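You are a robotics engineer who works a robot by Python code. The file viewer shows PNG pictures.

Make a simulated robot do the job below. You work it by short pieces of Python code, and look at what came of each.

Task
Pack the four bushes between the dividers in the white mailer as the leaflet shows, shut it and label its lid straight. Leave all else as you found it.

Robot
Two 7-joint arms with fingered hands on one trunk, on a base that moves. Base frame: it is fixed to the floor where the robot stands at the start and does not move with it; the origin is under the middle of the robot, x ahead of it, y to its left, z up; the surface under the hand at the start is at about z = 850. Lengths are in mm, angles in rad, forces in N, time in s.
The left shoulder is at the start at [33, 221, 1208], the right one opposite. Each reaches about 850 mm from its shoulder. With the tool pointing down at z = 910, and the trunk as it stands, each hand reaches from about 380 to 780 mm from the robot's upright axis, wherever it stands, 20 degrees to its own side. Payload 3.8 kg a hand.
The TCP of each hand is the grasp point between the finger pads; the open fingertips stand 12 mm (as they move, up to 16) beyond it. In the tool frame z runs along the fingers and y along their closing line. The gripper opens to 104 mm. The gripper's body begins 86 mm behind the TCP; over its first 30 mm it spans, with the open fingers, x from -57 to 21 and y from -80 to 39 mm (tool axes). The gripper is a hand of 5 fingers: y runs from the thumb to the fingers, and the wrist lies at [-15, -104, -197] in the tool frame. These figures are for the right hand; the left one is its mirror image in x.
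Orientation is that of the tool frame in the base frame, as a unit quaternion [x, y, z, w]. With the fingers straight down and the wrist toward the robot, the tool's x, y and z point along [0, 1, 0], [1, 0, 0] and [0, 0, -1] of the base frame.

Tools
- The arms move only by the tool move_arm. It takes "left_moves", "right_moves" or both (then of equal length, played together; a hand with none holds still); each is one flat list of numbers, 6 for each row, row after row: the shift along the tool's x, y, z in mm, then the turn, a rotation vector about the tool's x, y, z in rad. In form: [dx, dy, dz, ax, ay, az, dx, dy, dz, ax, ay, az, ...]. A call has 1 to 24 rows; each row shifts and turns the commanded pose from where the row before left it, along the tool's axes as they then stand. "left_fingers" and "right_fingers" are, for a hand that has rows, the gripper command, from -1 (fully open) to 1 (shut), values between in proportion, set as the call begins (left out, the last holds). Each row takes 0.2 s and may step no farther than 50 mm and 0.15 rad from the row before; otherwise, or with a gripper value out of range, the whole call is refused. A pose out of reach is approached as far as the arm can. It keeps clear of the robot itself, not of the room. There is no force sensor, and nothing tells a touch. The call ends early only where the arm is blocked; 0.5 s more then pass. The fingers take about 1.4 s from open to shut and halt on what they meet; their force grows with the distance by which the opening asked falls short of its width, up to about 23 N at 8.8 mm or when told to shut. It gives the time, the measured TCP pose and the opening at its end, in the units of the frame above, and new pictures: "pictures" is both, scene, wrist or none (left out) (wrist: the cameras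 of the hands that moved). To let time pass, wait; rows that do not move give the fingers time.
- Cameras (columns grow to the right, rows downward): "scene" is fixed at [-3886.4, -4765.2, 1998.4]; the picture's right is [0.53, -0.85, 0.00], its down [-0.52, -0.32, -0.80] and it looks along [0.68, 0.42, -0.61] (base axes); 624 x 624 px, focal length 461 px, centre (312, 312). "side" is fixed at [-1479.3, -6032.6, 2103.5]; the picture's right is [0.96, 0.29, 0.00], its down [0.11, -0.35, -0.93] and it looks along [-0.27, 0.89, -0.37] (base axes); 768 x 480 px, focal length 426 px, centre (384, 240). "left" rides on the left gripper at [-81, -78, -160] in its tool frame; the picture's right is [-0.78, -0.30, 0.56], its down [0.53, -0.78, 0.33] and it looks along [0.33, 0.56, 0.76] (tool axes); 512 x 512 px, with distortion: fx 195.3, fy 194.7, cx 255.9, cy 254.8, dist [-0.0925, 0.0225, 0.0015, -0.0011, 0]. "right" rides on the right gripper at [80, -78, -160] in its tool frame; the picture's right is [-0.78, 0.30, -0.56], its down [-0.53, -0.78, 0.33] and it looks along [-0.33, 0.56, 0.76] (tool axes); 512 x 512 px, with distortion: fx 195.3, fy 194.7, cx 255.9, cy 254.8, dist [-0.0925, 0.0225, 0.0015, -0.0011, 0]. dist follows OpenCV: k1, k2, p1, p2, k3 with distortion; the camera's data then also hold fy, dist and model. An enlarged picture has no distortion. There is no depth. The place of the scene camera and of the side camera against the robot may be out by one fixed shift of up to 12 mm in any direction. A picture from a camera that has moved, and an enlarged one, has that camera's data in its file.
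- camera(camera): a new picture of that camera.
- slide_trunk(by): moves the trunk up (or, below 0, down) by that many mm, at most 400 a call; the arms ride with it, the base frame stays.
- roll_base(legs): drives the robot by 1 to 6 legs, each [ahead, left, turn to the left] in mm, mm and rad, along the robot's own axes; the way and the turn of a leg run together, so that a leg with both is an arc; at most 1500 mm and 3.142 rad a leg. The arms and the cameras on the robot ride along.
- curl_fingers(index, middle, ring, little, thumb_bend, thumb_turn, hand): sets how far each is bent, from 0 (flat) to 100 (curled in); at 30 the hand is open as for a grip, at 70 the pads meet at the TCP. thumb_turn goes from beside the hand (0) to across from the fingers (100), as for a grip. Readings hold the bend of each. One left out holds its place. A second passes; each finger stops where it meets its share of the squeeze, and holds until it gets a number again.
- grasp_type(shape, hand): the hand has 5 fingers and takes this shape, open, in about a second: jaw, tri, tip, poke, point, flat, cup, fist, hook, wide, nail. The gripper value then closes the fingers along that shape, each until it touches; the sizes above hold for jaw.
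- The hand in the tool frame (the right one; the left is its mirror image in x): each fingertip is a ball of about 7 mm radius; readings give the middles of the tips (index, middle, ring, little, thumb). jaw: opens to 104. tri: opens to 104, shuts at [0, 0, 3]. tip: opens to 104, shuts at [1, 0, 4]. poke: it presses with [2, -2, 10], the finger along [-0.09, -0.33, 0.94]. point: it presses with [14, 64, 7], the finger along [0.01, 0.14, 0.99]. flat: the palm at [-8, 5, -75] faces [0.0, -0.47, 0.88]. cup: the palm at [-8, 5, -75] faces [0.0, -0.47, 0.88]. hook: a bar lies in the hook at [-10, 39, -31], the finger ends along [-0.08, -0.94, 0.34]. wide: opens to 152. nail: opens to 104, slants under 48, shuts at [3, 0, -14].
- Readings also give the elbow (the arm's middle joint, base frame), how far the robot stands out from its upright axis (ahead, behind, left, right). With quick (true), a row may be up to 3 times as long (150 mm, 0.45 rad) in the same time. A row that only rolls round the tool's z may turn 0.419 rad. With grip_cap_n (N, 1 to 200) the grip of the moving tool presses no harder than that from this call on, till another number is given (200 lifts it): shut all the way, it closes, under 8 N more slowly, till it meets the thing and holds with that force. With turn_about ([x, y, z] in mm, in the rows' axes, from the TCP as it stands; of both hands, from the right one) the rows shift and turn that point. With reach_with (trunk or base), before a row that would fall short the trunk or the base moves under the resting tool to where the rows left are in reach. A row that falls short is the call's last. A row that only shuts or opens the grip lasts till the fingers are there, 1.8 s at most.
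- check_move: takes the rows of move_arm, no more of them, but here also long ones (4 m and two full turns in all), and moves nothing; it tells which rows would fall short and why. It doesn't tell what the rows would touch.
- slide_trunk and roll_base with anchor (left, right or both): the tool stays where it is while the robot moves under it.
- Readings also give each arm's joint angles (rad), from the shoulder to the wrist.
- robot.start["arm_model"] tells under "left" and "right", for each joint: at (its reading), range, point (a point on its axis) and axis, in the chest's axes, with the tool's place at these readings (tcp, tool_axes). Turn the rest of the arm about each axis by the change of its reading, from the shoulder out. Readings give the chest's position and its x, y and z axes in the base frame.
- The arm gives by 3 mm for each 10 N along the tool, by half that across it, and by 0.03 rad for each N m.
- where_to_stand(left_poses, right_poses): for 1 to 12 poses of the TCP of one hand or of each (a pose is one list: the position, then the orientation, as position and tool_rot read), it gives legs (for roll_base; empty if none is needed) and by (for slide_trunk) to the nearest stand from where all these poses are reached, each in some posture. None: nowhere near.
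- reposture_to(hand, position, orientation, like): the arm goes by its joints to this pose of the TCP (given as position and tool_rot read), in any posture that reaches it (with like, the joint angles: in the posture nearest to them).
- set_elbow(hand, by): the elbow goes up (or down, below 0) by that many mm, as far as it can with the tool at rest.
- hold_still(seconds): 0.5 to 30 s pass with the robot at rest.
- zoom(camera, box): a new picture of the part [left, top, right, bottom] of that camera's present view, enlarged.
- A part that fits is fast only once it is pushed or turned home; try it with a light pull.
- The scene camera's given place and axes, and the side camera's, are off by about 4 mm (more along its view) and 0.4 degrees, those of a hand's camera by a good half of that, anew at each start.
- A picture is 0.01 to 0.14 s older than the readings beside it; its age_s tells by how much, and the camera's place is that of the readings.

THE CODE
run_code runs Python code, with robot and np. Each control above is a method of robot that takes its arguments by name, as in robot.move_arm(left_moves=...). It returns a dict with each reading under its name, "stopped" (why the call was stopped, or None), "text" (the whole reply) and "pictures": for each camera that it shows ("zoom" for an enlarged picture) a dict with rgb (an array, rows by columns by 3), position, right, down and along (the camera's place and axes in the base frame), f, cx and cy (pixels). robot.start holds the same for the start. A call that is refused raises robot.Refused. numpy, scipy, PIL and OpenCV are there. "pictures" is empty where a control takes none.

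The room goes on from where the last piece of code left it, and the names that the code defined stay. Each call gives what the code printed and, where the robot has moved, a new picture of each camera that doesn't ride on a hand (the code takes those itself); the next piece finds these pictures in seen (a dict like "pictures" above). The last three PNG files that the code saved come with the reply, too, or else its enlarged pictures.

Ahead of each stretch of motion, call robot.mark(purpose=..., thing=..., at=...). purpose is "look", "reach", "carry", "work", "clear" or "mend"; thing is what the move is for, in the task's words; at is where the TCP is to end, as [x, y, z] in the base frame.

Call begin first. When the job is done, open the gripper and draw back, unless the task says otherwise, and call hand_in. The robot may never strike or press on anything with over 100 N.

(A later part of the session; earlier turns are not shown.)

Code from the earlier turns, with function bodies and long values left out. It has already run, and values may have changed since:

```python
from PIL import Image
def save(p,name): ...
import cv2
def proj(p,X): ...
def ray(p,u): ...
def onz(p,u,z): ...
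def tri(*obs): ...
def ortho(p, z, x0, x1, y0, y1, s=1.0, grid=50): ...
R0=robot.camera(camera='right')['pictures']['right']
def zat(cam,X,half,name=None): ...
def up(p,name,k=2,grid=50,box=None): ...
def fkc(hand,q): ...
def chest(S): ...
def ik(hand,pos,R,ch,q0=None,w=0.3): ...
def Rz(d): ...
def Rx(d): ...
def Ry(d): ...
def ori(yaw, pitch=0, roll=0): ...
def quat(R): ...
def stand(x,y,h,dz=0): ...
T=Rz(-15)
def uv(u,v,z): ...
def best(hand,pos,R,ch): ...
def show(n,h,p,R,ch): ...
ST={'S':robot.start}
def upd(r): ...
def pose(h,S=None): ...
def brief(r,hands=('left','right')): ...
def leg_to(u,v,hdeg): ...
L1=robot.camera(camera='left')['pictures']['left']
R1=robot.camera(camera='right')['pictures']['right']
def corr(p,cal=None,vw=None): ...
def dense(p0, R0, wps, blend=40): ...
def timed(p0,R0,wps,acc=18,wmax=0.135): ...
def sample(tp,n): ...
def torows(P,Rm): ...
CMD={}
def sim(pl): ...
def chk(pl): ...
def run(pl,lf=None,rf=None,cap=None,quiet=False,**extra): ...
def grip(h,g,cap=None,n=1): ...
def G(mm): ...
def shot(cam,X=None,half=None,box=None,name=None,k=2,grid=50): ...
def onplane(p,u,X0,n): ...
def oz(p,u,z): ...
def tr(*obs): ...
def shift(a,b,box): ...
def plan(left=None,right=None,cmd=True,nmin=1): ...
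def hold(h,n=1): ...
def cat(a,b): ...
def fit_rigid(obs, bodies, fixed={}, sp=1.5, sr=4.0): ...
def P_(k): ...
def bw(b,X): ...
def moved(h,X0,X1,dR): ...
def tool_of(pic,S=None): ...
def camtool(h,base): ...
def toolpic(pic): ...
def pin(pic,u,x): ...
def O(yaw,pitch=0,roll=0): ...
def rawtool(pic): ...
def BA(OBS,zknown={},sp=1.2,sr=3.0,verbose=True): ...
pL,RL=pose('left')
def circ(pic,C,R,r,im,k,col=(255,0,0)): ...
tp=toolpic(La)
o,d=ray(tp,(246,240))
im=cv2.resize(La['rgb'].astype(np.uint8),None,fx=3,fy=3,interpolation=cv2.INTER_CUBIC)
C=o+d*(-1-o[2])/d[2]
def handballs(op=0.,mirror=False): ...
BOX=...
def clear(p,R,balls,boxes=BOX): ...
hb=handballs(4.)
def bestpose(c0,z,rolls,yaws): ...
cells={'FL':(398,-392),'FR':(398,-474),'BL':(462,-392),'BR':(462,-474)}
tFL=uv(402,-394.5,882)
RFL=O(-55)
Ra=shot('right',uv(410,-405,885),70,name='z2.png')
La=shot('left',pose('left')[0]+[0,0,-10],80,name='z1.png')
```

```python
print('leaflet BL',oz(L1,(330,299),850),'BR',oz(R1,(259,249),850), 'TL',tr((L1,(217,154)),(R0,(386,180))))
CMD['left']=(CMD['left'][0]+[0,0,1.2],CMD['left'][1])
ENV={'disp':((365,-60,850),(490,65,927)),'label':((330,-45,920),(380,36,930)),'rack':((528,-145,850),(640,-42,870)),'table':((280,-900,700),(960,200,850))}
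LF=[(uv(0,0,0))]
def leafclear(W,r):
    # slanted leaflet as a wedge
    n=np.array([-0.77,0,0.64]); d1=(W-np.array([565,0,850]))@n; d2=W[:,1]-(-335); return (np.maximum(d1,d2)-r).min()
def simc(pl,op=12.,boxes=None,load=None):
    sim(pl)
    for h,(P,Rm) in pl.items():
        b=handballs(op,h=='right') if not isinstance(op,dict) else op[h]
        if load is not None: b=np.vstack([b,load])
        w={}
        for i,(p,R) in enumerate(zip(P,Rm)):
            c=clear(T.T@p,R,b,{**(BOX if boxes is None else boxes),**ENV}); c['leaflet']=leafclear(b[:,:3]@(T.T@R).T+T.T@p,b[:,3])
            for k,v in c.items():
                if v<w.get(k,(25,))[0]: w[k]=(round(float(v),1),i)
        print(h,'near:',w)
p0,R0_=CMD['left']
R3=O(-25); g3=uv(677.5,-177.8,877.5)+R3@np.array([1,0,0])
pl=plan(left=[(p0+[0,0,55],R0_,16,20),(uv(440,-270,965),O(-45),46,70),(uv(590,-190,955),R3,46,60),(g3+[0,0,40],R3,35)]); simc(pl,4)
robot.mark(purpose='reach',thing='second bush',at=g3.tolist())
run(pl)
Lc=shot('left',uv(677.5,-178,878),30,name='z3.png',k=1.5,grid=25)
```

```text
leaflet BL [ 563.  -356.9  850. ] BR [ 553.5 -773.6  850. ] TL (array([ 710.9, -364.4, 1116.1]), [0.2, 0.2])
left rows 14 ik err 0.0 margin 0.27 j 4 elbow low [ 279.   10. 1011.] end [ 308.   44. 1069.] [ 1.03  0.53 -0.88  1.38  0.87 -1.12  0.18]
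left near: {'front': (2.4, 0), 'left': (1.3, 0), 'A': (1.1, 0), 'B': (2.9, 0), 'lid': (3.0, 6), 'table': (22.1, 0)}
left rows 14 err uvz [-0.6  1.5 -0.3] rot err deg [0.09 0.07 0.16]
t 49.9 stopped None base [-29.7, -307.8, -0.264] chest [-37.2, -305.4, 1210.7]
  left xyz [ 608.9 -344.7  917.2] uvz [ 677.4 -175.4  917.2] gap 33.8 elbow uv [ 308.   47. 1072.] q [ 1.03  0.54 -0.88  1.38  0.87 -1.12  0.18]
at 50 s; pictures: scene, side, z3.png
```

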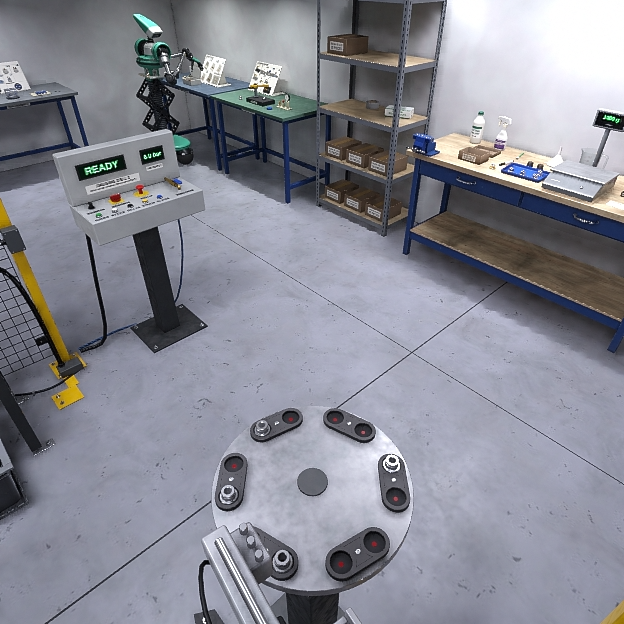

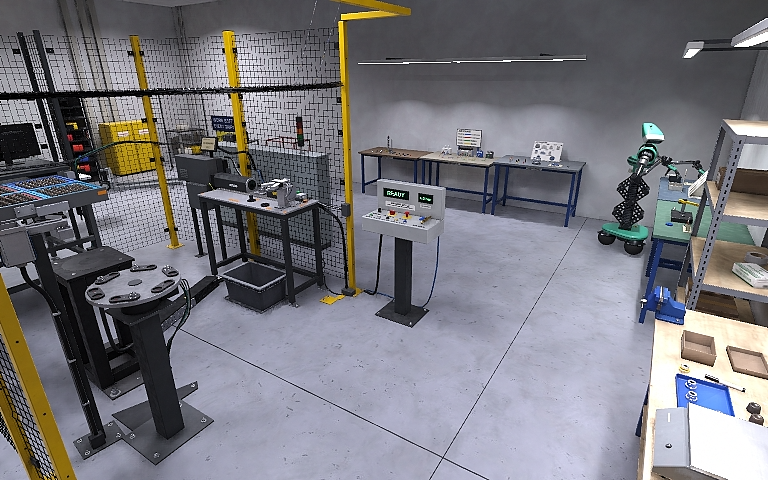

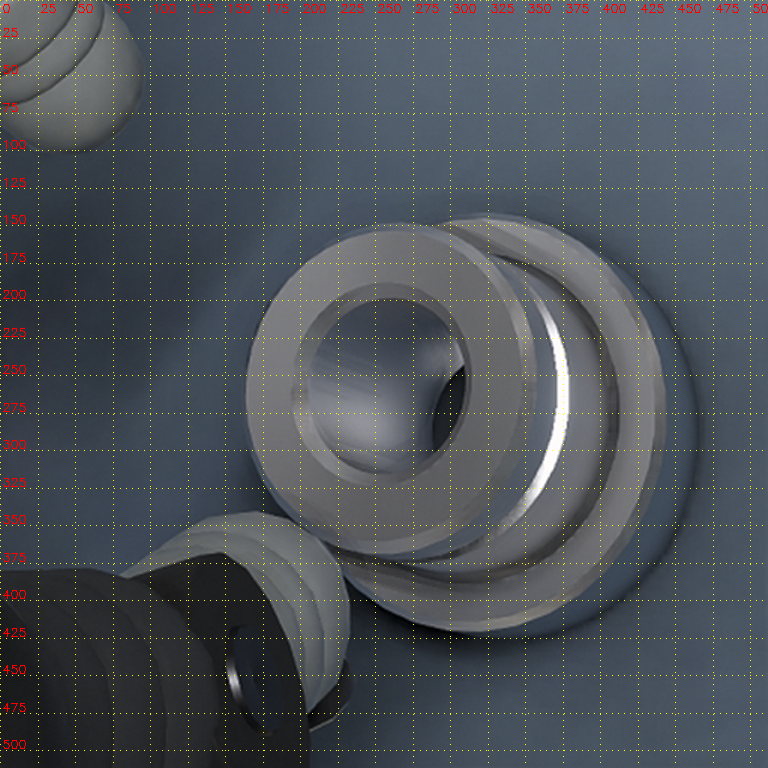

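```python
def intool(pic,u,ztop=878):
    p,R=CMD['left']; o,d=ray(toolpic(pic),u); o=p+R@o; d=R@d; return o+d*(ztop-o[2])/d[2]
X=intool(Lc,(255,256)); print((T.T@X).round(1),oz(Lc,(255,256),878))
g3=np.r_[X[:2],877.5]+R3@np.array([0.5,0,0])
run(plan(left=[(g3,R3,12)],nmin=4),lf=G(48),quiet=True)
grip('left',1)
tFR=uv(402,-472,882); RFR=O(-60)
LOAD=np.array([[0,0,18,21],[0,0,5,15.]])
pl=plan(left=[(g3+[0,0,60],R3,25,25),(uv(560,-175,965),R3,46,60),(uv(410,-250,965),O(-45),46,70),(tFR+[0,0,65],RFR,40)]); simc(pl,0,load=LOAD)
```

```text
[ 676.2 -179.3  878. ] [ 677.5 -177.6  878. ]
left rows 4 err uvz [ 1.5  1.  -0.6] rot err deg [ 0.16 -0.01  0.16]
left gap 24.2 bend [61.0, 96.0, 98.0, 99.0, 59.0, 100.0] tips [[-0.1, 16.9, 3.7], [8.8, -3.4, -52.4], [24.8, -7.9, -59.7], [36.0, -7.7, -66.1], [0.0, -20.9, 2.7]] None uvz [ 678.1 -177.8  876.8]
left rows 16 ik err 0.0 margin 0.17 j 4 elbow low [ 310.  -28. 1030.] end [ 318.  -67. 1033.] [ 0.98  0.15 -1.2   1.91  0.7  -1.38  0.43]
left near: {'rack': (22.4, 0), 'table': (-11.5, 0), 'left': (11.2, 12), 'lid': (18.8, 11), 'front': (20.5, 16), 'B': (21.7, 14)}
at 53 s; pictures: scene, side
```

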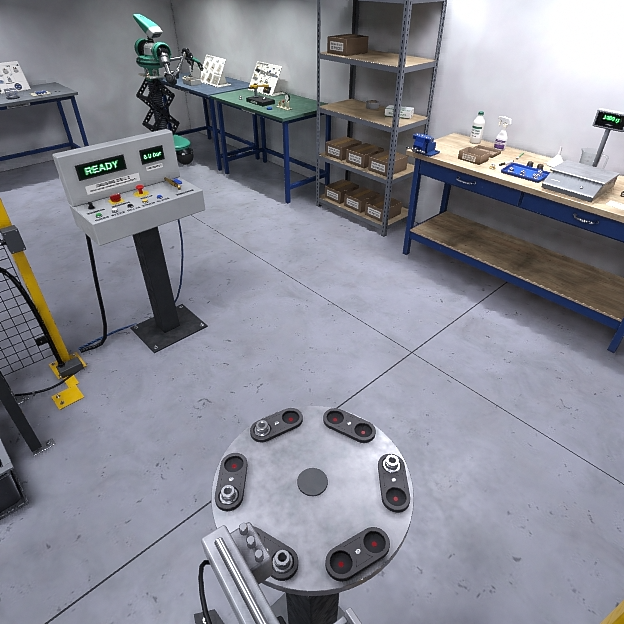

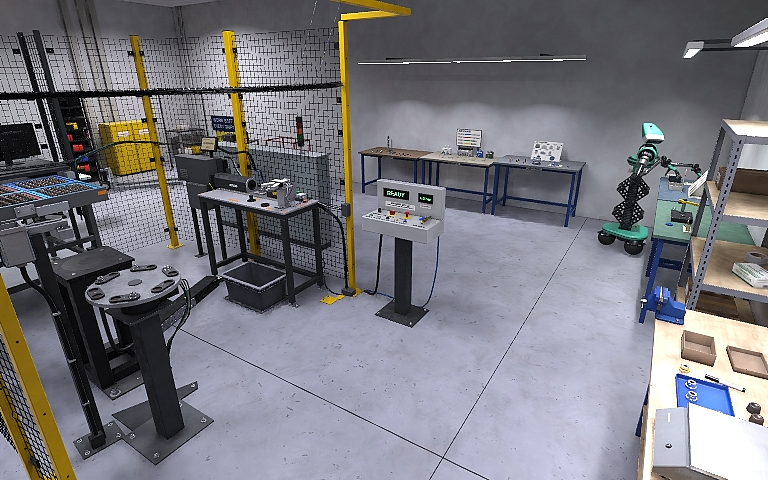

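```python
robot.mark(purpose='carry',thing='second bush',at=tFR.tolist())
r=run(pl); print(r['left_fingertips'])
La=shot('left',pose('left')[0]+[0,0,-10],80,name='z1.png'); Ra=shot('right',uv(420,-450,915),85,name='z2.png')
```

```text
left rows 16 err uvz [-0.3  1.4 -1.9] rot err deg [-0.11 -0.04  0.06]
t 56.6 stopped None base [-29.7, -307.8, -0.264] chest [-37.2, -305.4, 1210.7]
  left xyz [ 266.2 -558.5  945.1] uvz [ 401.7 -470.6  945.1] gap 23.9 elbow uv [ 316.  -65. 1029.] q [ 0.96  0.15 -1.2   1.91  0.69 -1.38  0.42]
[[-1.1, 17.8, 4.5], [8.4, -1.7, -57.9], [24.7, -4.5, -66.2], [37.2, -4.9, -71.1], [-0.4, -20.7, 2.8]]
at 57 s; pictures: scene, side, z1.png, z2.png
```

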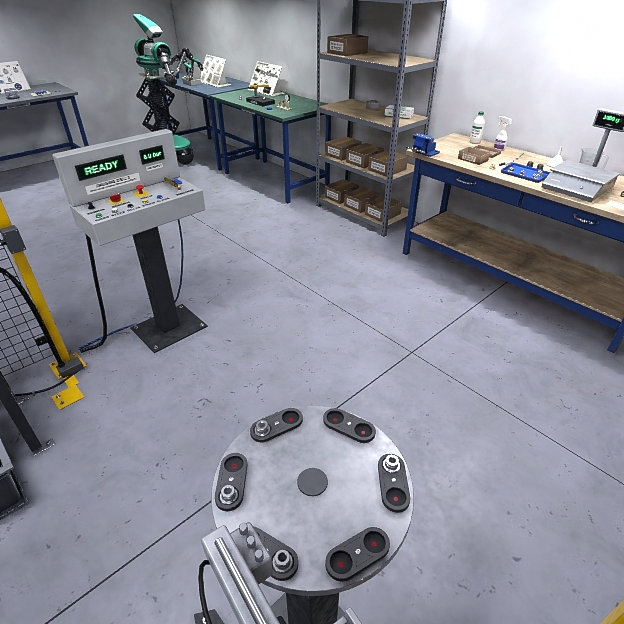

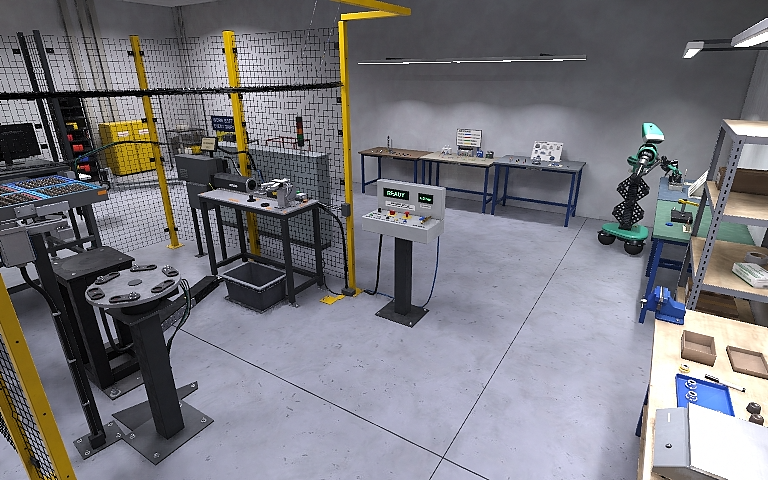

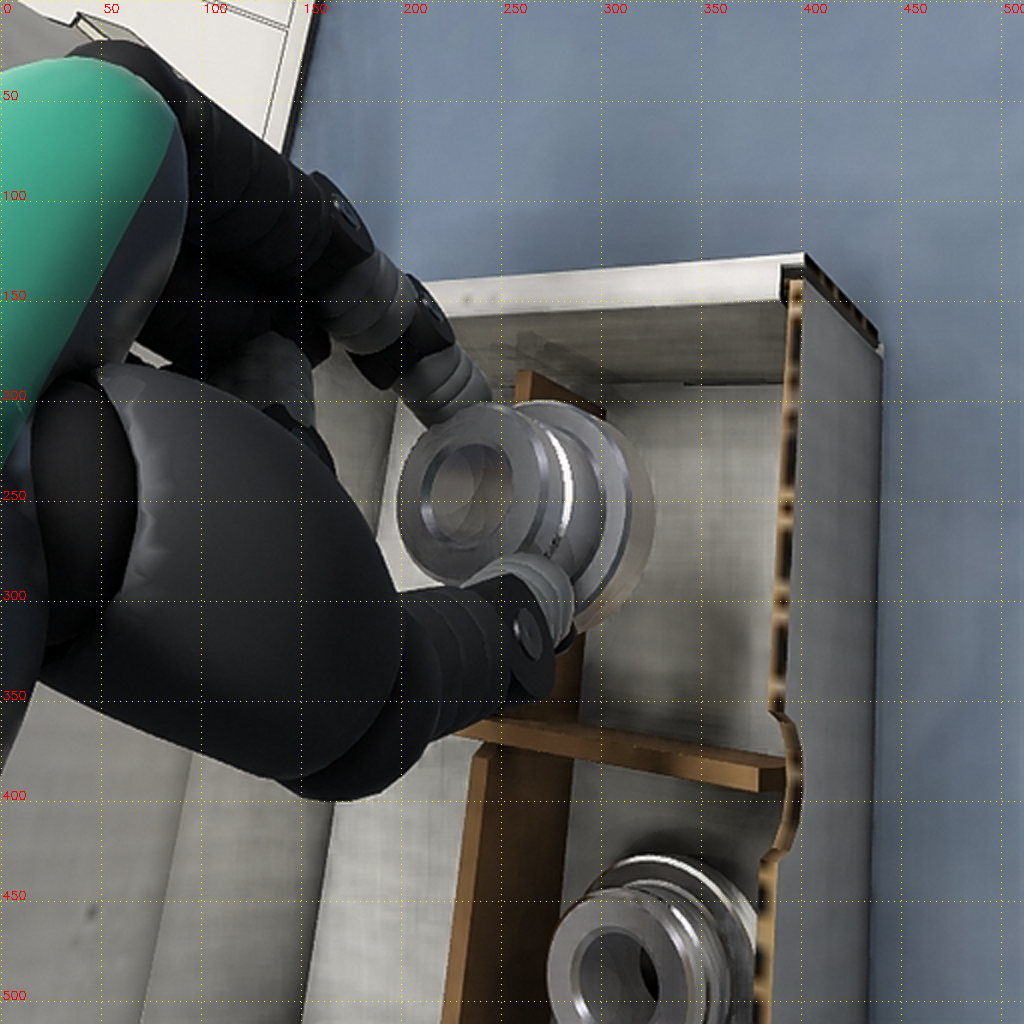

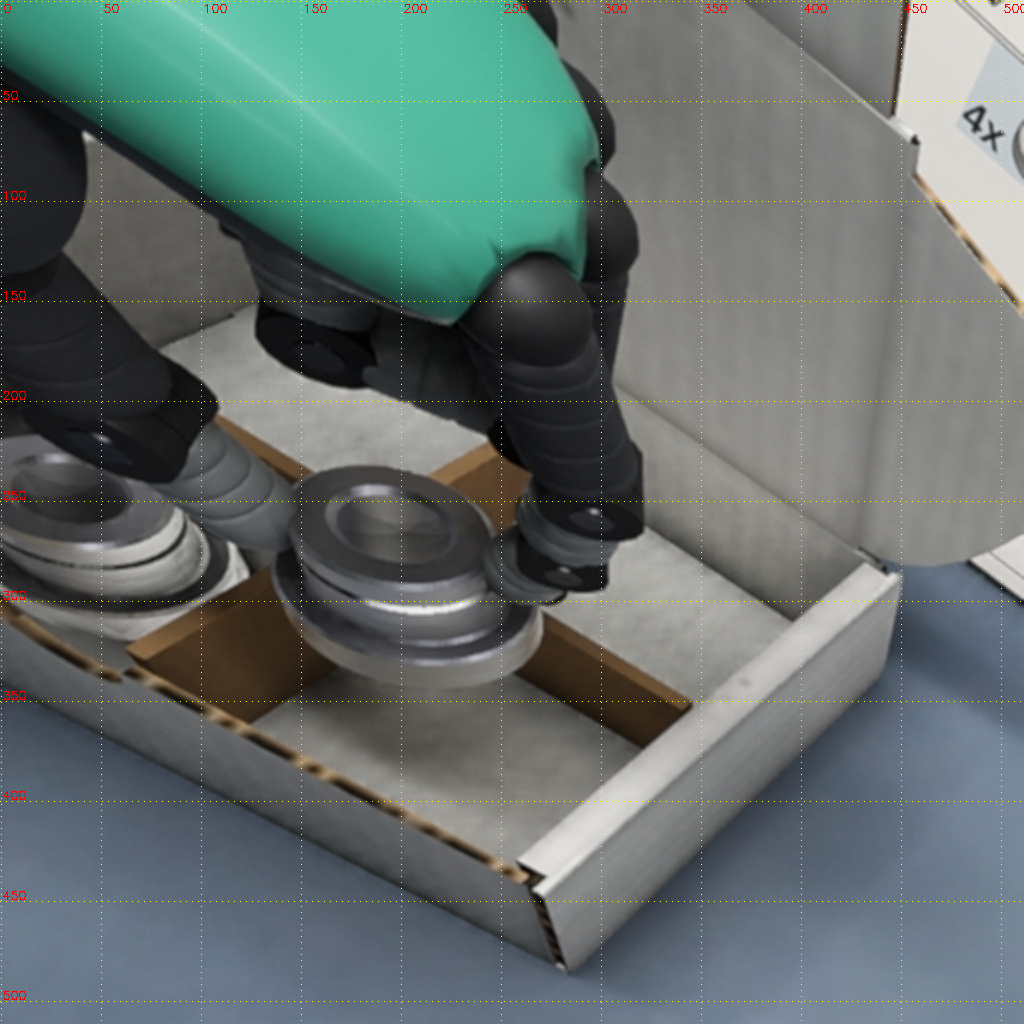

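```python
CMD['left']=(CMD['left'][0]+uv(0,0.8,-0.4),CMD['left'][1])
run(plan(left=[(tFR+[0,0,30],RFR,16,10),(tFR,RFR,9)]),quiet=True)
robot.mark(purpose='clear',thing='second bush',at=(tFR+[0,0,60]).tolist())
grip('left',G(34))
La=shot('left',pose('left')[0]+[0,0,-10],80,name='z1.png',grid=0,k=1.5); Ra=shot('right',uv(420,-450,895),85,name='z2.png',grid=0,k=1.5)
from scipy.optimize import minimize
hb=handballs(4.5)
def opt(c0,z,x0):
    def f(x):
        R=O(x[2],0,x[3]); p=np.array([x[0],x[1],z])-T.T@R@np.array([0,0,3.3]); c=np.array(list(clear(p,R,hb).values()))
        return np.log(np.exp(-c*2).sum())/2+0.004*((x[0]-c0[0])**2+(x[1]-c0[1])**2)
    s=minimize(f,[c0[0],c0[1]]+x0,method='Nelder-Mead',options=dict(initial_simplex=np.array([c0[0],c0[1]]+x0)+np.vstack([np.zeros(4),np.diag([3,3,6,6])])))
    x=s.x; R=O(x[2],0,x[3]); p=np.array([x[0],x[1],z])-T.T@R@np.array([0,0,3.3]); return x.round(1),{k:round(float(v),1) for k,v in clear(p,R,hb).items() if v<8}
for z in (878.5,881):
  for k,x0 in [('BR',[-120,30]),('BR',[-65,30]),('BL',[-62,30]),('BL',[-118,30])]: print(z,k,*opt(cells[k],z,x0))
```

```text
left rows 6 err uvz [-0.2  1.3 -1.1] rot err deg [-0.21 -0.09  0.06]
left gap 34.1 bend [56.0, 94.0, 96.0, 98.0, 56.0, 100.0] tips [[0.5, 24.4, 3.5], [8.0, -3.6, -49.0], [25.3, -6.8, -57.3], [36.8, -9.0, -63.5], [-1.2, -25.2, 3.5]] None uvz [ 402.4 -471.5  881. ]
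878.5 BR [ 469.1 -480.9 -121.1   31.7] {'back': 3.1, 'right': 1.5, 'A': 1.9, 'B': 1.4, 'lid': 2.4}
878.5 BR [ 465.1 -465.   -57.8   27.8] {'back': 5.9, 'right': -2.0, 'A': -1.8, 'B': -1.8, 'lid': -1.5}
878.5 BL [ 469.  -389.1  -61.3   33. ] {'back': 3.2, 'left': 0.2, 'A': 0.1, 'B': -0.1, 'lid': 0.4}
878.5 BL [ 465.3 -403.7 -126.2   31.6] {'back': 4.9, 'left': -2.9, 'A': -2.3, 'B': -2.7, 'lid': -2.0}
881 BR [ 467.9 -479.9 -121.    31.6] {'back': 4.3, 'right': 2.5, 'A': 2.9, 'B': 2.2, 'lid': 3.4}
881 BR [ 462.6 -466.6  -61.3   25.9] {'right': -1.1, 'A': -0.7, 'B': -0.8, 'lid': -0.5}
881 BL [ 469.4 -389.   -59.7   34.7] {'back': 2.2, 'left': 1.2, 'A': 1.0, 'B': 1.1, 'lid': 1.4}
881 BL [ 458.5 -399.9 -117.8   23. ] {'left': -2.4, 'A': -1.1, 'B': -2.1, 'lid': -1.3}
at 60 s; pictures: scene, side, z1.png, z2.png
```

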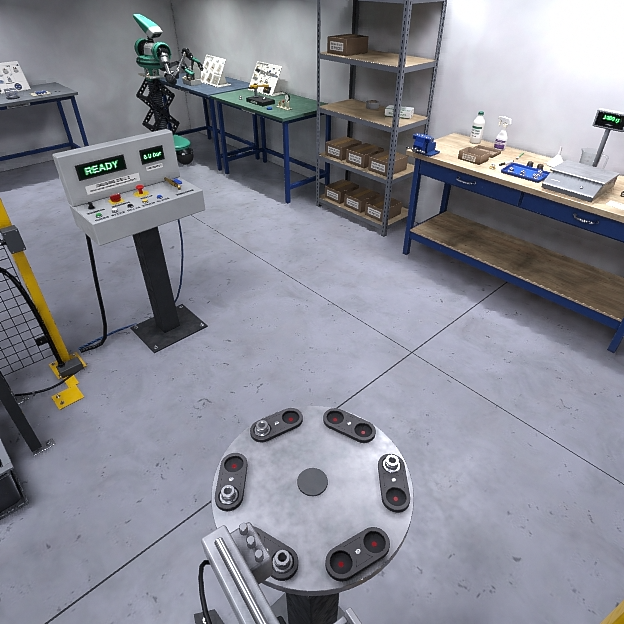

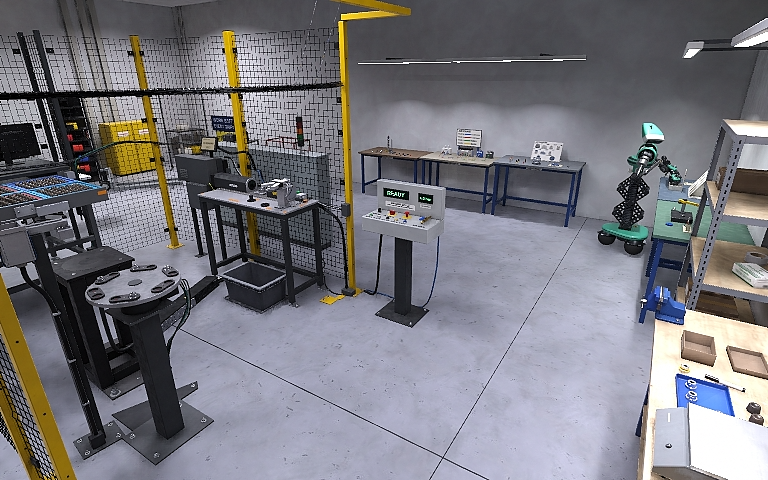

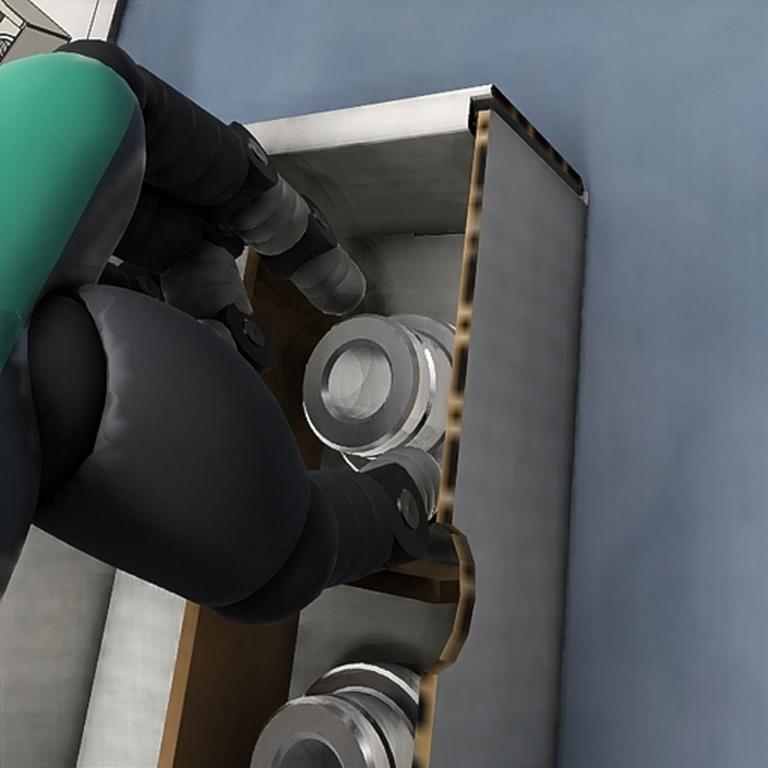

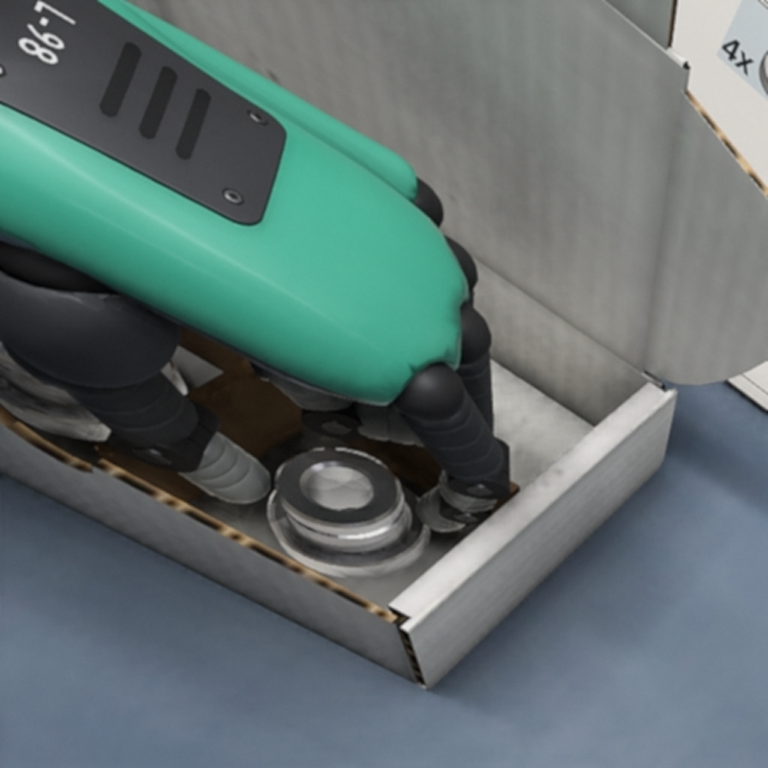

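```python
TIP=np.array([0,0,3.3])
def at_tip(X,R): return np.asarray(X)-R@TIP
RBR=O(-116,0,31); tBR=at_tip(uv(466,-478,880),RBR)
print({k:round(float(v),1) for k,v in clear(T.T@tBR,RBR,hb).items()})
ch=chest(ST['S']); print(ik('left',tBR,RBR,ch,ST['S']['left_joint angles']))
p0,R0_=CMD['left']
R1_=O(-35,0,31); g1=at_tip(uv(706.5,28,873.8),R1_)
pl=plan(left=[(p0+[0,0,55],R0_,16,20),(uv(405,-290,960),O(-50,0,8),46,70),(uv(560,-130,965),O(-40,0,22),46,70),(g1+[0,0,42],R1_,35)]); simc(pl,4)
```

```text
{'front': 44.1, 'back': 8.1, 'left': 47.8, 'right': 1.6, 'A': 2.5, 'B': -0.0, 'lid': 9.6}
(array([ 1.02134061,  0.26539543, -1.33136198,  1.67597009,  1.08769468,
       -0.86221815, -0.94320451]), np.float64(0.0023637599279323638), array([ 300.70904687, -116.38991116, 1043.14089487]))
left rows 20 ik err 0.0 margin 0.17 j 4 elbow low [ 303.  -59. 1016.] end [ 259.  124. 1098.] [ 1.01  0.87 -0.96  1.42  0.77 -0.87 -0.23]
left near: {'front': (4.9, 0), 'right': (1.4, 0), 'A': (3.0, 0), 'B': (1.6, 0), 'lid': (22.2, 8), 'table': (20.9, 0)}
at 60 s; pictures: none, as the robot has not moved
```

```python
robot.mark(purpose='reach',thing='third bush',at=g1.tolist())
run(pl)
Lc=shot('left',uv(706.5,28,878),30,name='z3.png',k=1.5,grid=25); Ra=shot('right',uv(425,-432,890),75,name='z2.png',grid=0,k=1.5)
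```

```text
left rows 20 err uvz [-0.7  0.  -0.1] rot err deg [-0.19 -0.1  -0.25]
t 64.2 stopped None base [-29.7, -307.8, -0.264] chest [-37.1, -305.5, 1210.5]
  left xyz [ 687.7 -156.7  918.5] uvz [704.8  26.6 918.5] gap 34.1 elbow uv [ 258.  125. 1093.] q [ 0.99  0.87 -0.94  1.44  0.77 -0.87 -0.24]
at 64 s; pictures: scene, side, z3.png, z2.png
```

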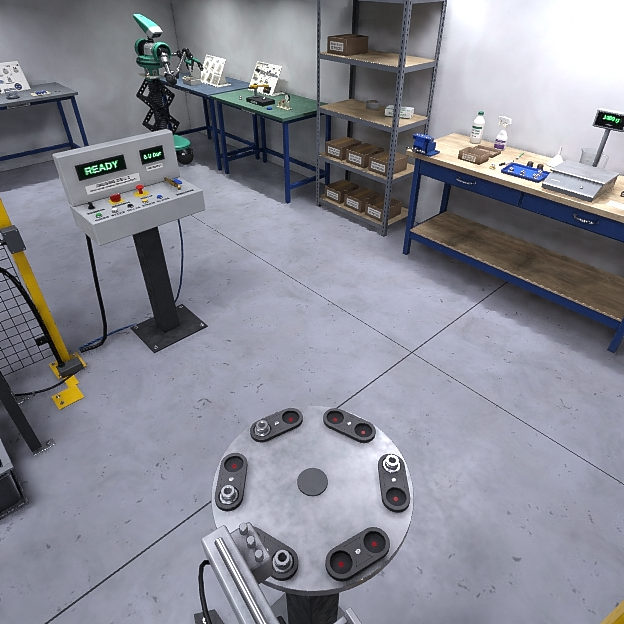

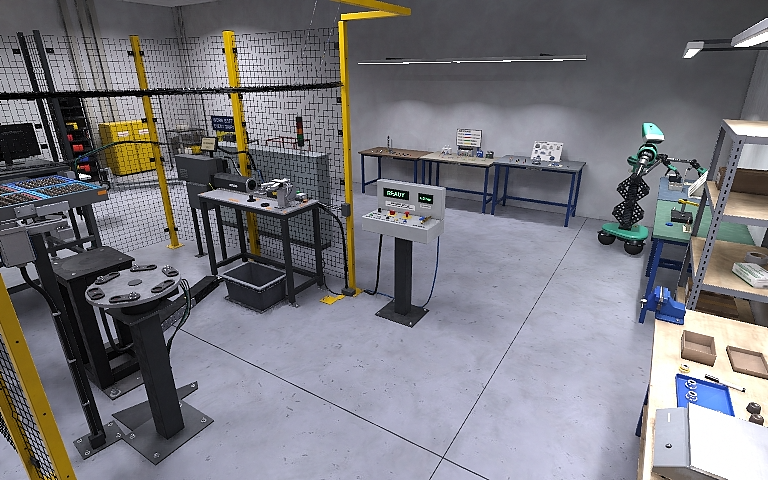

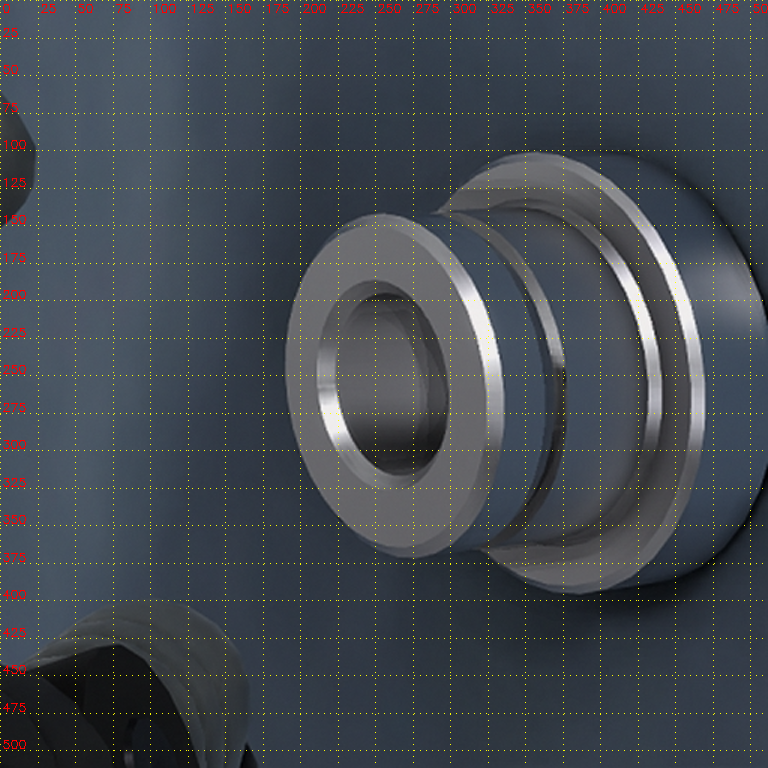

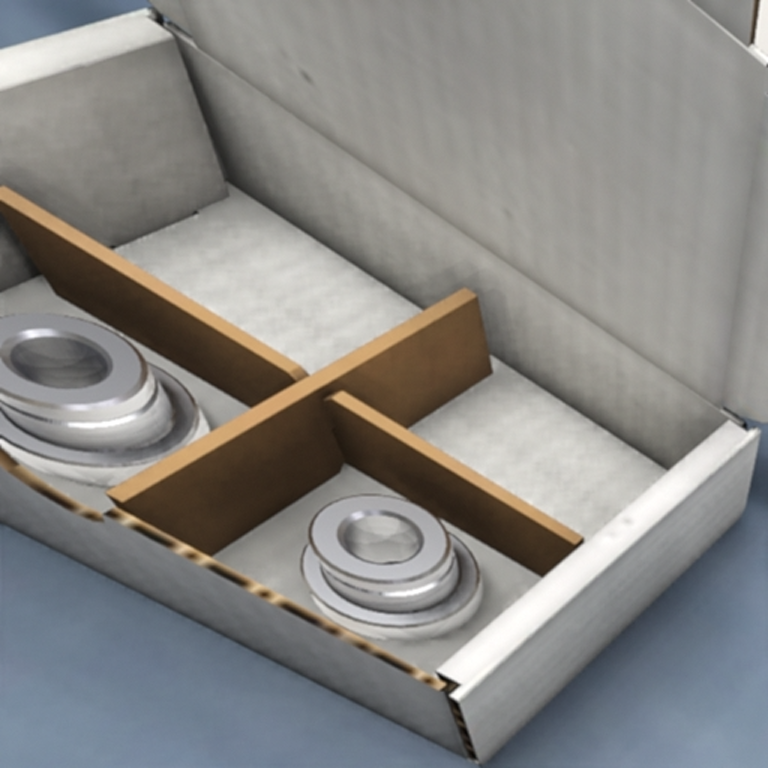

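```python
X=intool(Lc,(257,256)); print((T.T@X).round(1),oz(Lc,(257,256),878))
X=(X+uv(706.9,28.1,878))/2
g1=at_tip(np.r_[X[:2],873.8],R1_)
run(plan(left=[(g1,R1_,12)],nmin=4),lf=G(48),quiet=True)
grip('left',1)
RBR=O(-118,0,31); tBR=at_tip(uv(466.5,-479,880),RBR); print({k:round(float(v),1) for k,v in clear(T.T@tBR,RBR,hb).items()})
def loadb(R): 
    d=R.T@np.array([0,0,-1.]); return np.array([list(TIP+d*12)+[21],list(TIP)+[15]])
pl=plan(left=[(g1+[0,0,70],R1_,25,30),(uv(560,-130,975),O(-55,0,31),46,70),(uv(415,-260,970),O(-85,0,31),46,70),(uv(420,-440,950),O(-112,0,31),46,35),(tBR+[0,0,48],RBR,25)]); simc(pl,0,load=loadb(R1_))
```

```text
[708.1  29.8 878. ] [707.4  29.  878. ]
left rows 4 err uvz [0.  0.4 0.2] rot err deg [-0.22 -0.12 -0.15]
left gap 23.7 bend [62.0, 97.0, 99.0, 100.0, 58.0, 100.0] tips [[-0.2, 15.2, 4.3], [7.5, -4.1, -52.7], [24.5, -6.6, -61.1], [36.1, -8.0, -66.8], [0.2, -21.7, 3.0]] None uvz [706.3  28.  877.2]
{'front': 44.2, 'back': 6.9, 'left': 47.9, 'right': 1.7, 'A': 2.3, 'B': 0.8, 'lid': 8.9}
left rows 20 ik err 0.0 margin 0.07 j 4 elbow low [ 317.    7. 1055.] end [ 331.  -36. 1058.] [ 1.08  0.26 -1.27  1.72  1.16 -0.96 -0.95]
left near: {'table': (-9.2, 0), 'left': (18.0, 15), 'A': (16.8, 18), 'B': (22.3, 18), 'back': (5.9, 20), 'right': (15.3, 20), 'lid': (3.5, 20)}
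at 67 s; pictures: scene, side
```

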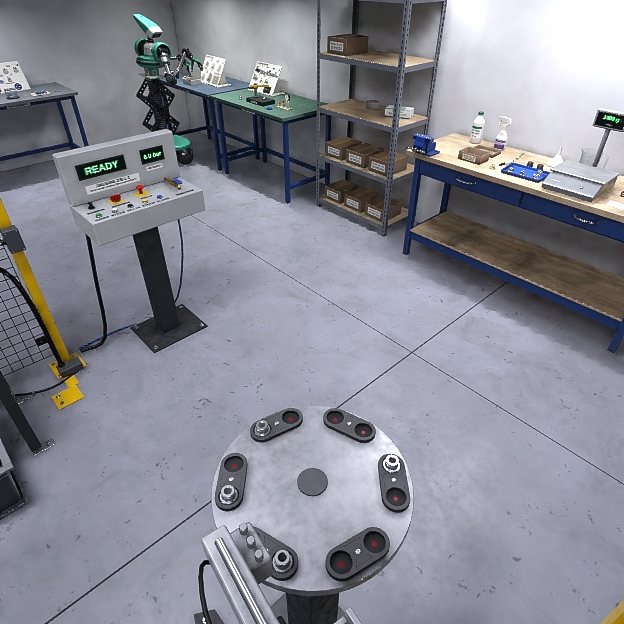

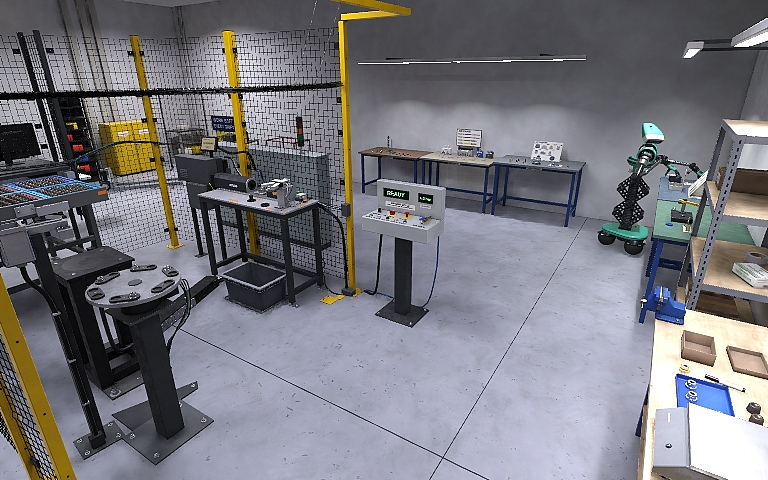

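```python
pl=plan(left=[(g1+[0,0,70],R1_,25,30),(uv(560,-150,975),O(-55,0,31),46,70),(uv(425,-290,970),O(-85,0,31),46,70),(uv(425,-445,950),O(-112,0,31),46,35),(tBR+uv(-6,0,48),RBR,25)]); simc(pl,0,load=loadb(R1_))
robot.mark(purpose='carry',thing='third bush',at=tBR.tolist())
r=run(pl); print(r['left_fingertips'])
La=shot('left',pose('left')[0]+[0,0,-10],80,name='z1.png'); Ra=shot('right',uv(450,-460,915),80,name='z2.png')
Sd=shot('side',uv(440,-440,975),9,name='z3.png',k=1.4,grid=0)
```

```text
left rows 19 ik err 0.0 margin 0.13 j 4 elbow low [ 315.   12. 1056.] end [ 330.  -35. 1057.] [ 1.08  0.26 -1.27  1.74  1.15 -0.96 -0.93]
left near: {'table': (-9.2, 0), 'left': (20.0, 14), 'A': (15.4, 18), 'B': (23.3, 17), 'back': (11.6, 19), 'right': (15.3, 19), 'lid': (9.5, 19)}
left rows 19 err uvz [-0.6 -0.7 -0.6] rot err deg [ 0.25  0.06 -0.02]
t 71.6 stopped None base [-29.7, -307.8, -0.264] chest [-37.3, -305.5, 1210.8]
  left xyz [ 318.8 -581.2  930.2] uvz [ 458.4 -478.9  930.2] gap 23.5 elbow uv [ 334.  -35. 1066.] q [ 1.1   0.27 -1.3   1.74  1.16 -0.94 -0.92]
[[-0.2, 15.2, 4.3], [8.4, -2.6, -57.4], [24.8, -4.9, -66.2], [36.8, -6.0, -70.9], [0.2, -21.7, 3.0]]
at 72 s; pictures: scene, side, z1.png, z2.png, z3.png
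```

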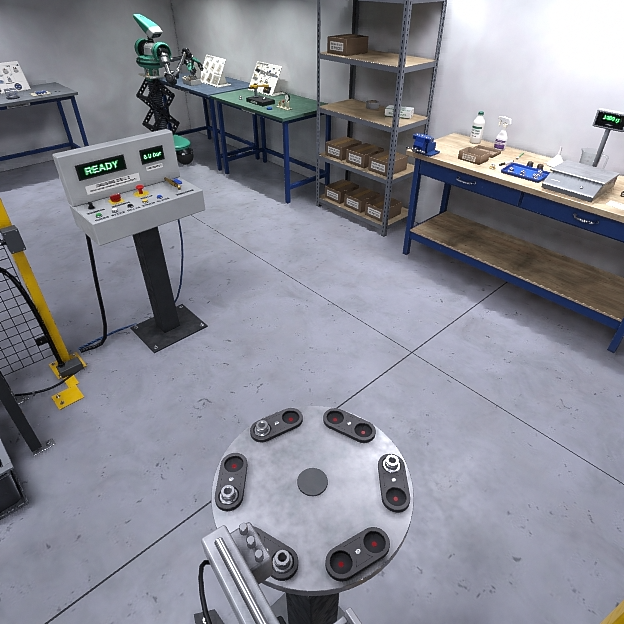

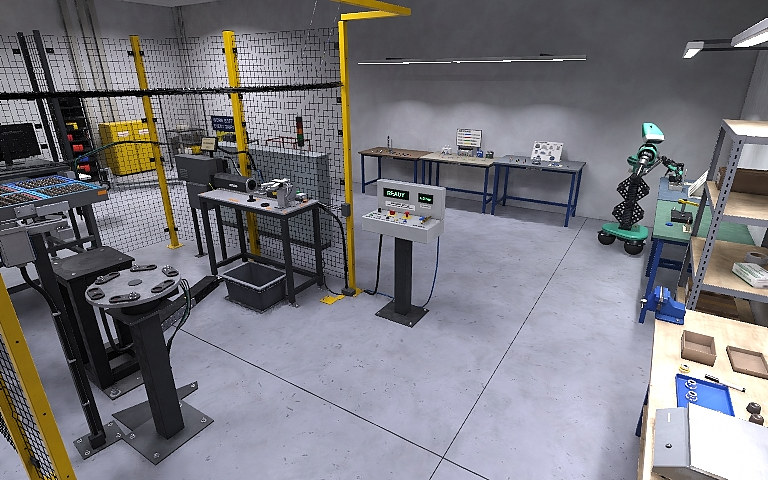

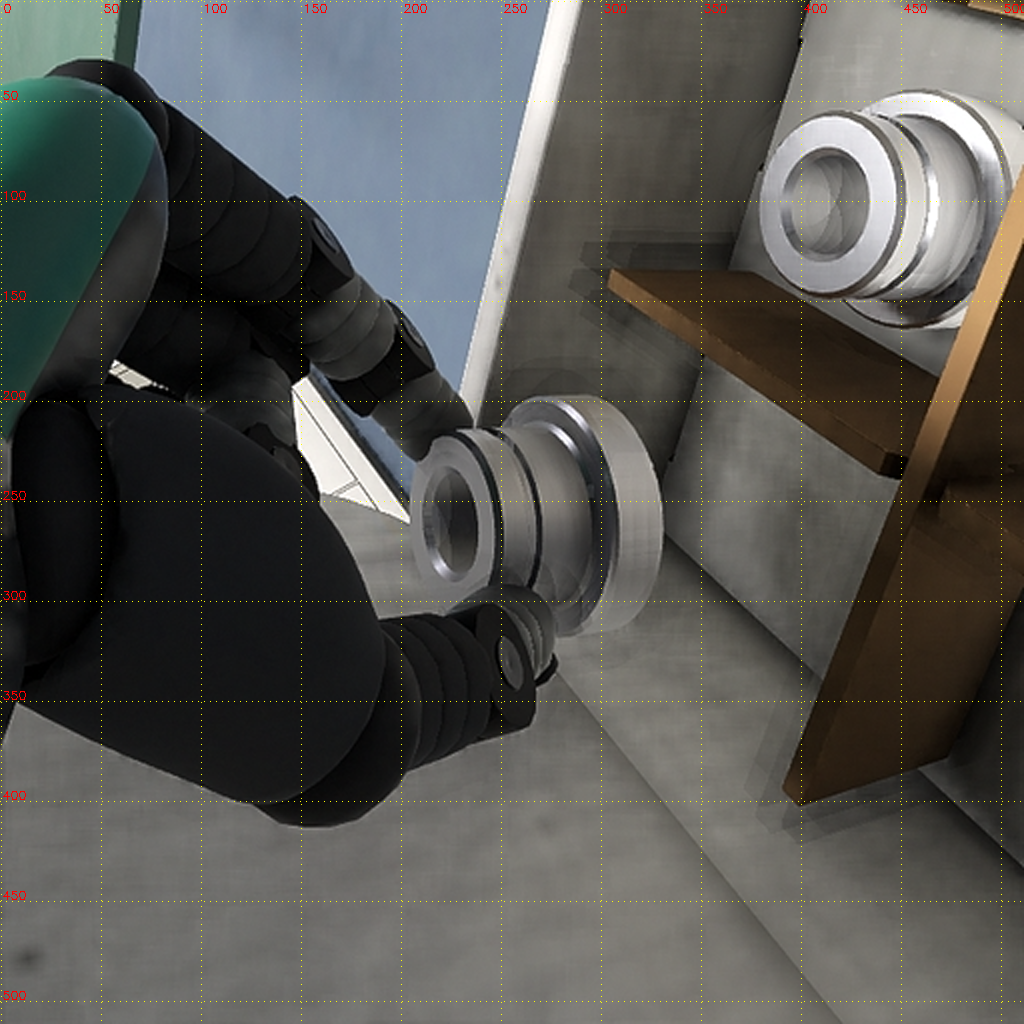

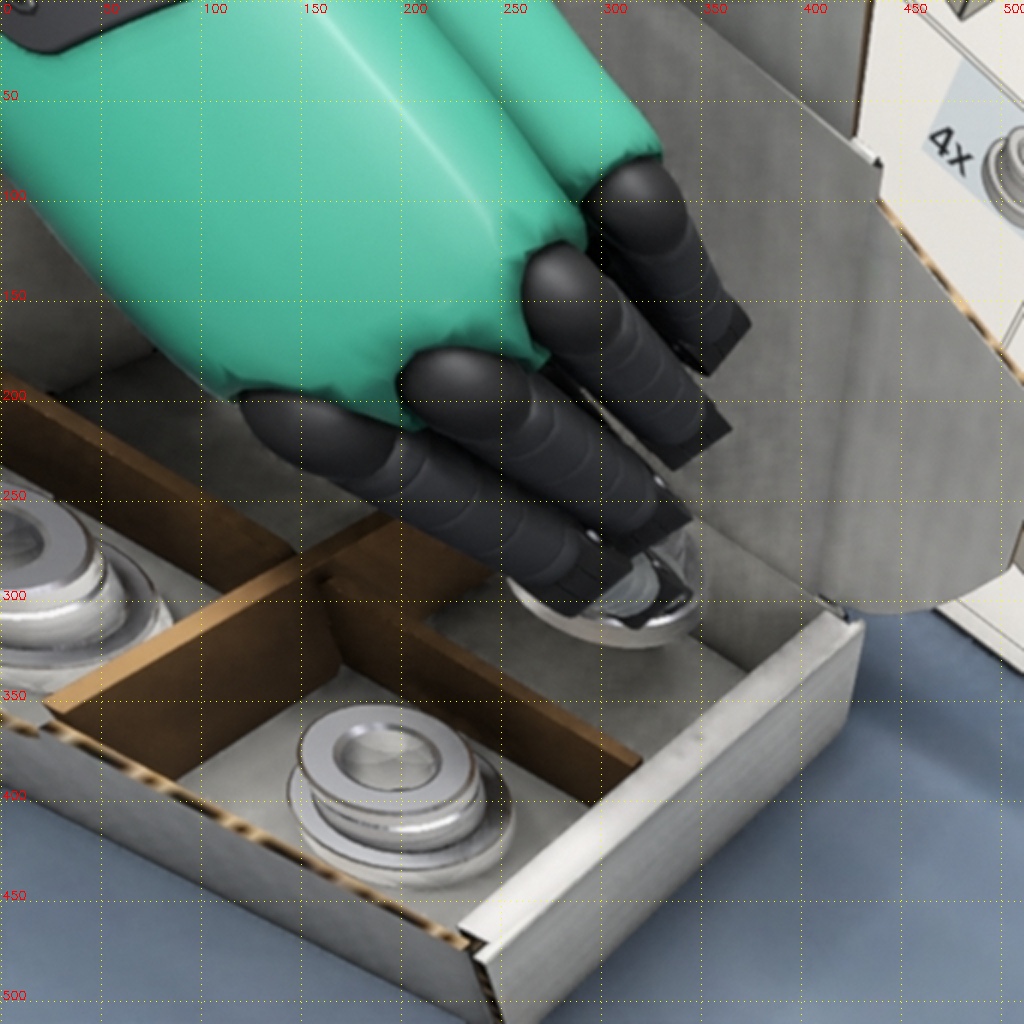

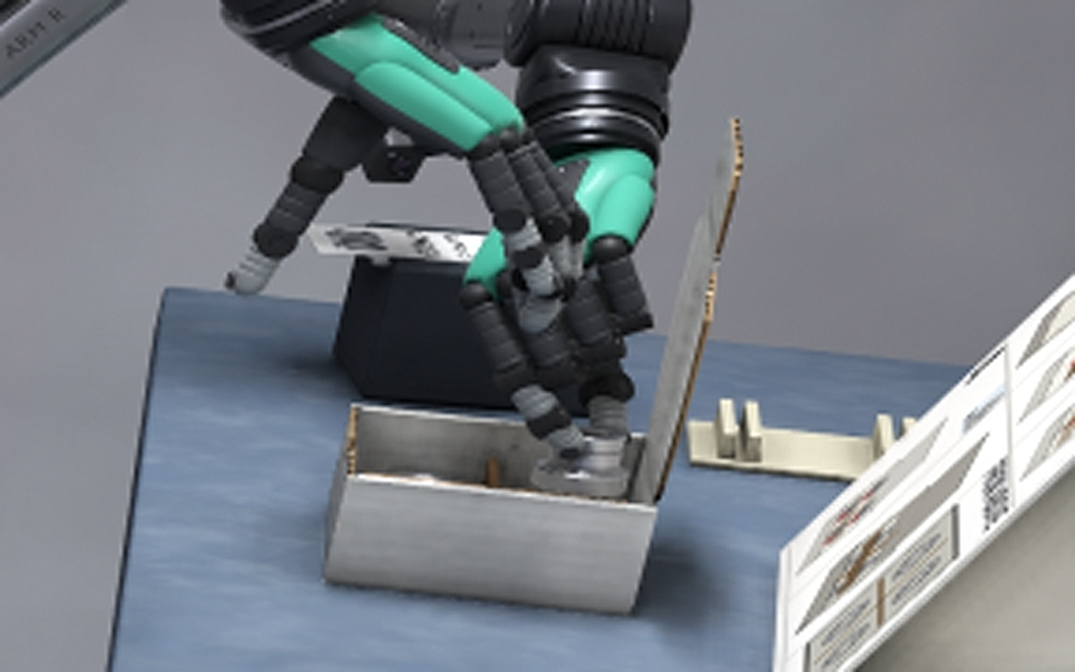

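```python
tBR2=tBR+uv(-0.8,0,0)
run(plan(left=[(tBR2+[0,0,25],RBR,12,10),(tBR2,RBR,8)]),quiet=True)
robot.mark(purpose='clear',thing='third bush',at=(tBR+[0,0,60]).tolist())
grip('left',G(36))
La=shot('left',pose('left')[0]+[0,0,-10],80,name='z1.png',grid=0,k=1.5); Ra=shot('right',uv(420,-450,895),85,name='z2.png',grid=0,k=1.5)
# stand for the far bush
for (su,sv,hd) in [(50,-270,-42),(50,-250,-45),(60,-250,-40)]:
    xy=uv(su,sv,0); ch=stand(xy[0],xy[1],hd); print(su,sv,hd,'shoulder',(T.T@(ch[0]+ch[1]@np.array([39.8,221,0]))).round(0))
    for yaw in (-20,-35,-50):
        for dz in (0,45):
            R=O(yaw,0,32); q,e,el=ik('left',at_tip(uv(901,10.6,874+dz),R),R,ch,[1.1,0.7,-0.9,0.9,0.8,-0.6,-0.3]); print('  ',yaw,dz,round(e,1),q.round(2),(T.T@el).round(0))
```

```text
left rows 6 err uvz [-0.4  0.2  0.1] rot err deg [ 0.31 -0.06  0.12]
left gap 35.0 bend [55.0, 94.0, 97.0, 97.0, 56.0, 100.0] tips [[0.3, 24.8, 3.4], [8.7, -3.9, -48.3], [25.1, -7.1, -58.6], [36.1, -8.8, -62.1], [-1.3, -25.6, 3.2]] None uvz [ 463.9 -478.1  882.6]
50 -270 -42 shoulder [ 182.  -90. 1208.]
   -20 0 0.0 [ 1.13  0.78 -0.9   0.58  0.64 -0.71 -0.1 ] [ 449.  -13. 1113.]
   -20 45 0.0 [ 1.16  0.86 -0.9   0.72  0.66 -0.82 -0.1 ] [ 447.    7. 1127.]
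   -35 0 0.0 [ 1.06  0.87 -0.85  0.65  0.96 -0.61 -0.55] [ 438.   14. 1111.]
   -35 45 0.0 [ 1.06  0.92 -0.74  0.78  0.89 -0.74 -0.52] [ 435.   29. 1119.]
   -50 0 0.0 [ 1.03  0.84 -0.63  0.55  1.28 -0.66 -1.2 ] [ 438.   12. 1107.]
   -50 45 0.0 [ 1.04  0.92 -0.63  0.7   1.22 -0.75 -1.07] [ 434.   31. 1118.]
50 -250 -45 shoulder [ 191.  -77. 1208.]
   -20 0 0.0 [ 1.06  0.88 -0.9   0.72  0.62 -0.76  0.01] [ 452.   16. 1111.]
   -20 45 0.0 [ 1.09  0.94 -0.86  0.83  0.63 -0.86 -0.02] [ 451.   31. 1123.]
   -35 0 0.0 [ 0.95  0.94 -0.74  0.78  0.87 -0.65 -0.43] [ 440.   39. 1104.]
   -35 45 0.0 [ 0.95  0.98 -0.63  0.89  0.82 -0.78 -0.44] [ 438.   50. 1111.]
   -50 0 0.0 [ 0.93  0.96 -0.67  0.71  1.28 -0.63 -1.03] [ 438.   45. 1105.]
   -50 45 0.0 [ 0.93  1.01 -0.58  0.83  1.18 -0.74 -0.95] [ 435.   57. 1114.]
60 -250 -40 shoulder [ 185.  -65. 1208.]
   -20 0 0.0 [ 1.13  0.75 -0.94  0.65  0.59 -0.75 -0.02] [ 451.   12. 1110.]
   -20 45 0.0 [ 1.17  0.82 -0.92  0.78  0.6  -0.86 -0.03] [ 450.   29. 1123.]
   -35 0 0.0 [ 1.07  0.84 -0.89  0.73  0.88 -0.64 -0.42] [ 440.   40. 1107.]
   -35 45 0.0 [ 1.08  0.89 -0.81  0.84  0.84 -0.76 -0.42] [ 438.   53. 1117.]
   -50 0 0.0 [ 1.02  0.84 -0.72  0.67  1.23 -0.65 -1.04] [ 437.   43. 1103.]
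   -50 45 0.0 [ 1.04  0.9  -0.69  0.79  1.16 -0.74 -0.95] [ 435.   58. 1114.]
at 75 s; pictures: scene, side, z1.png, z2.png
```

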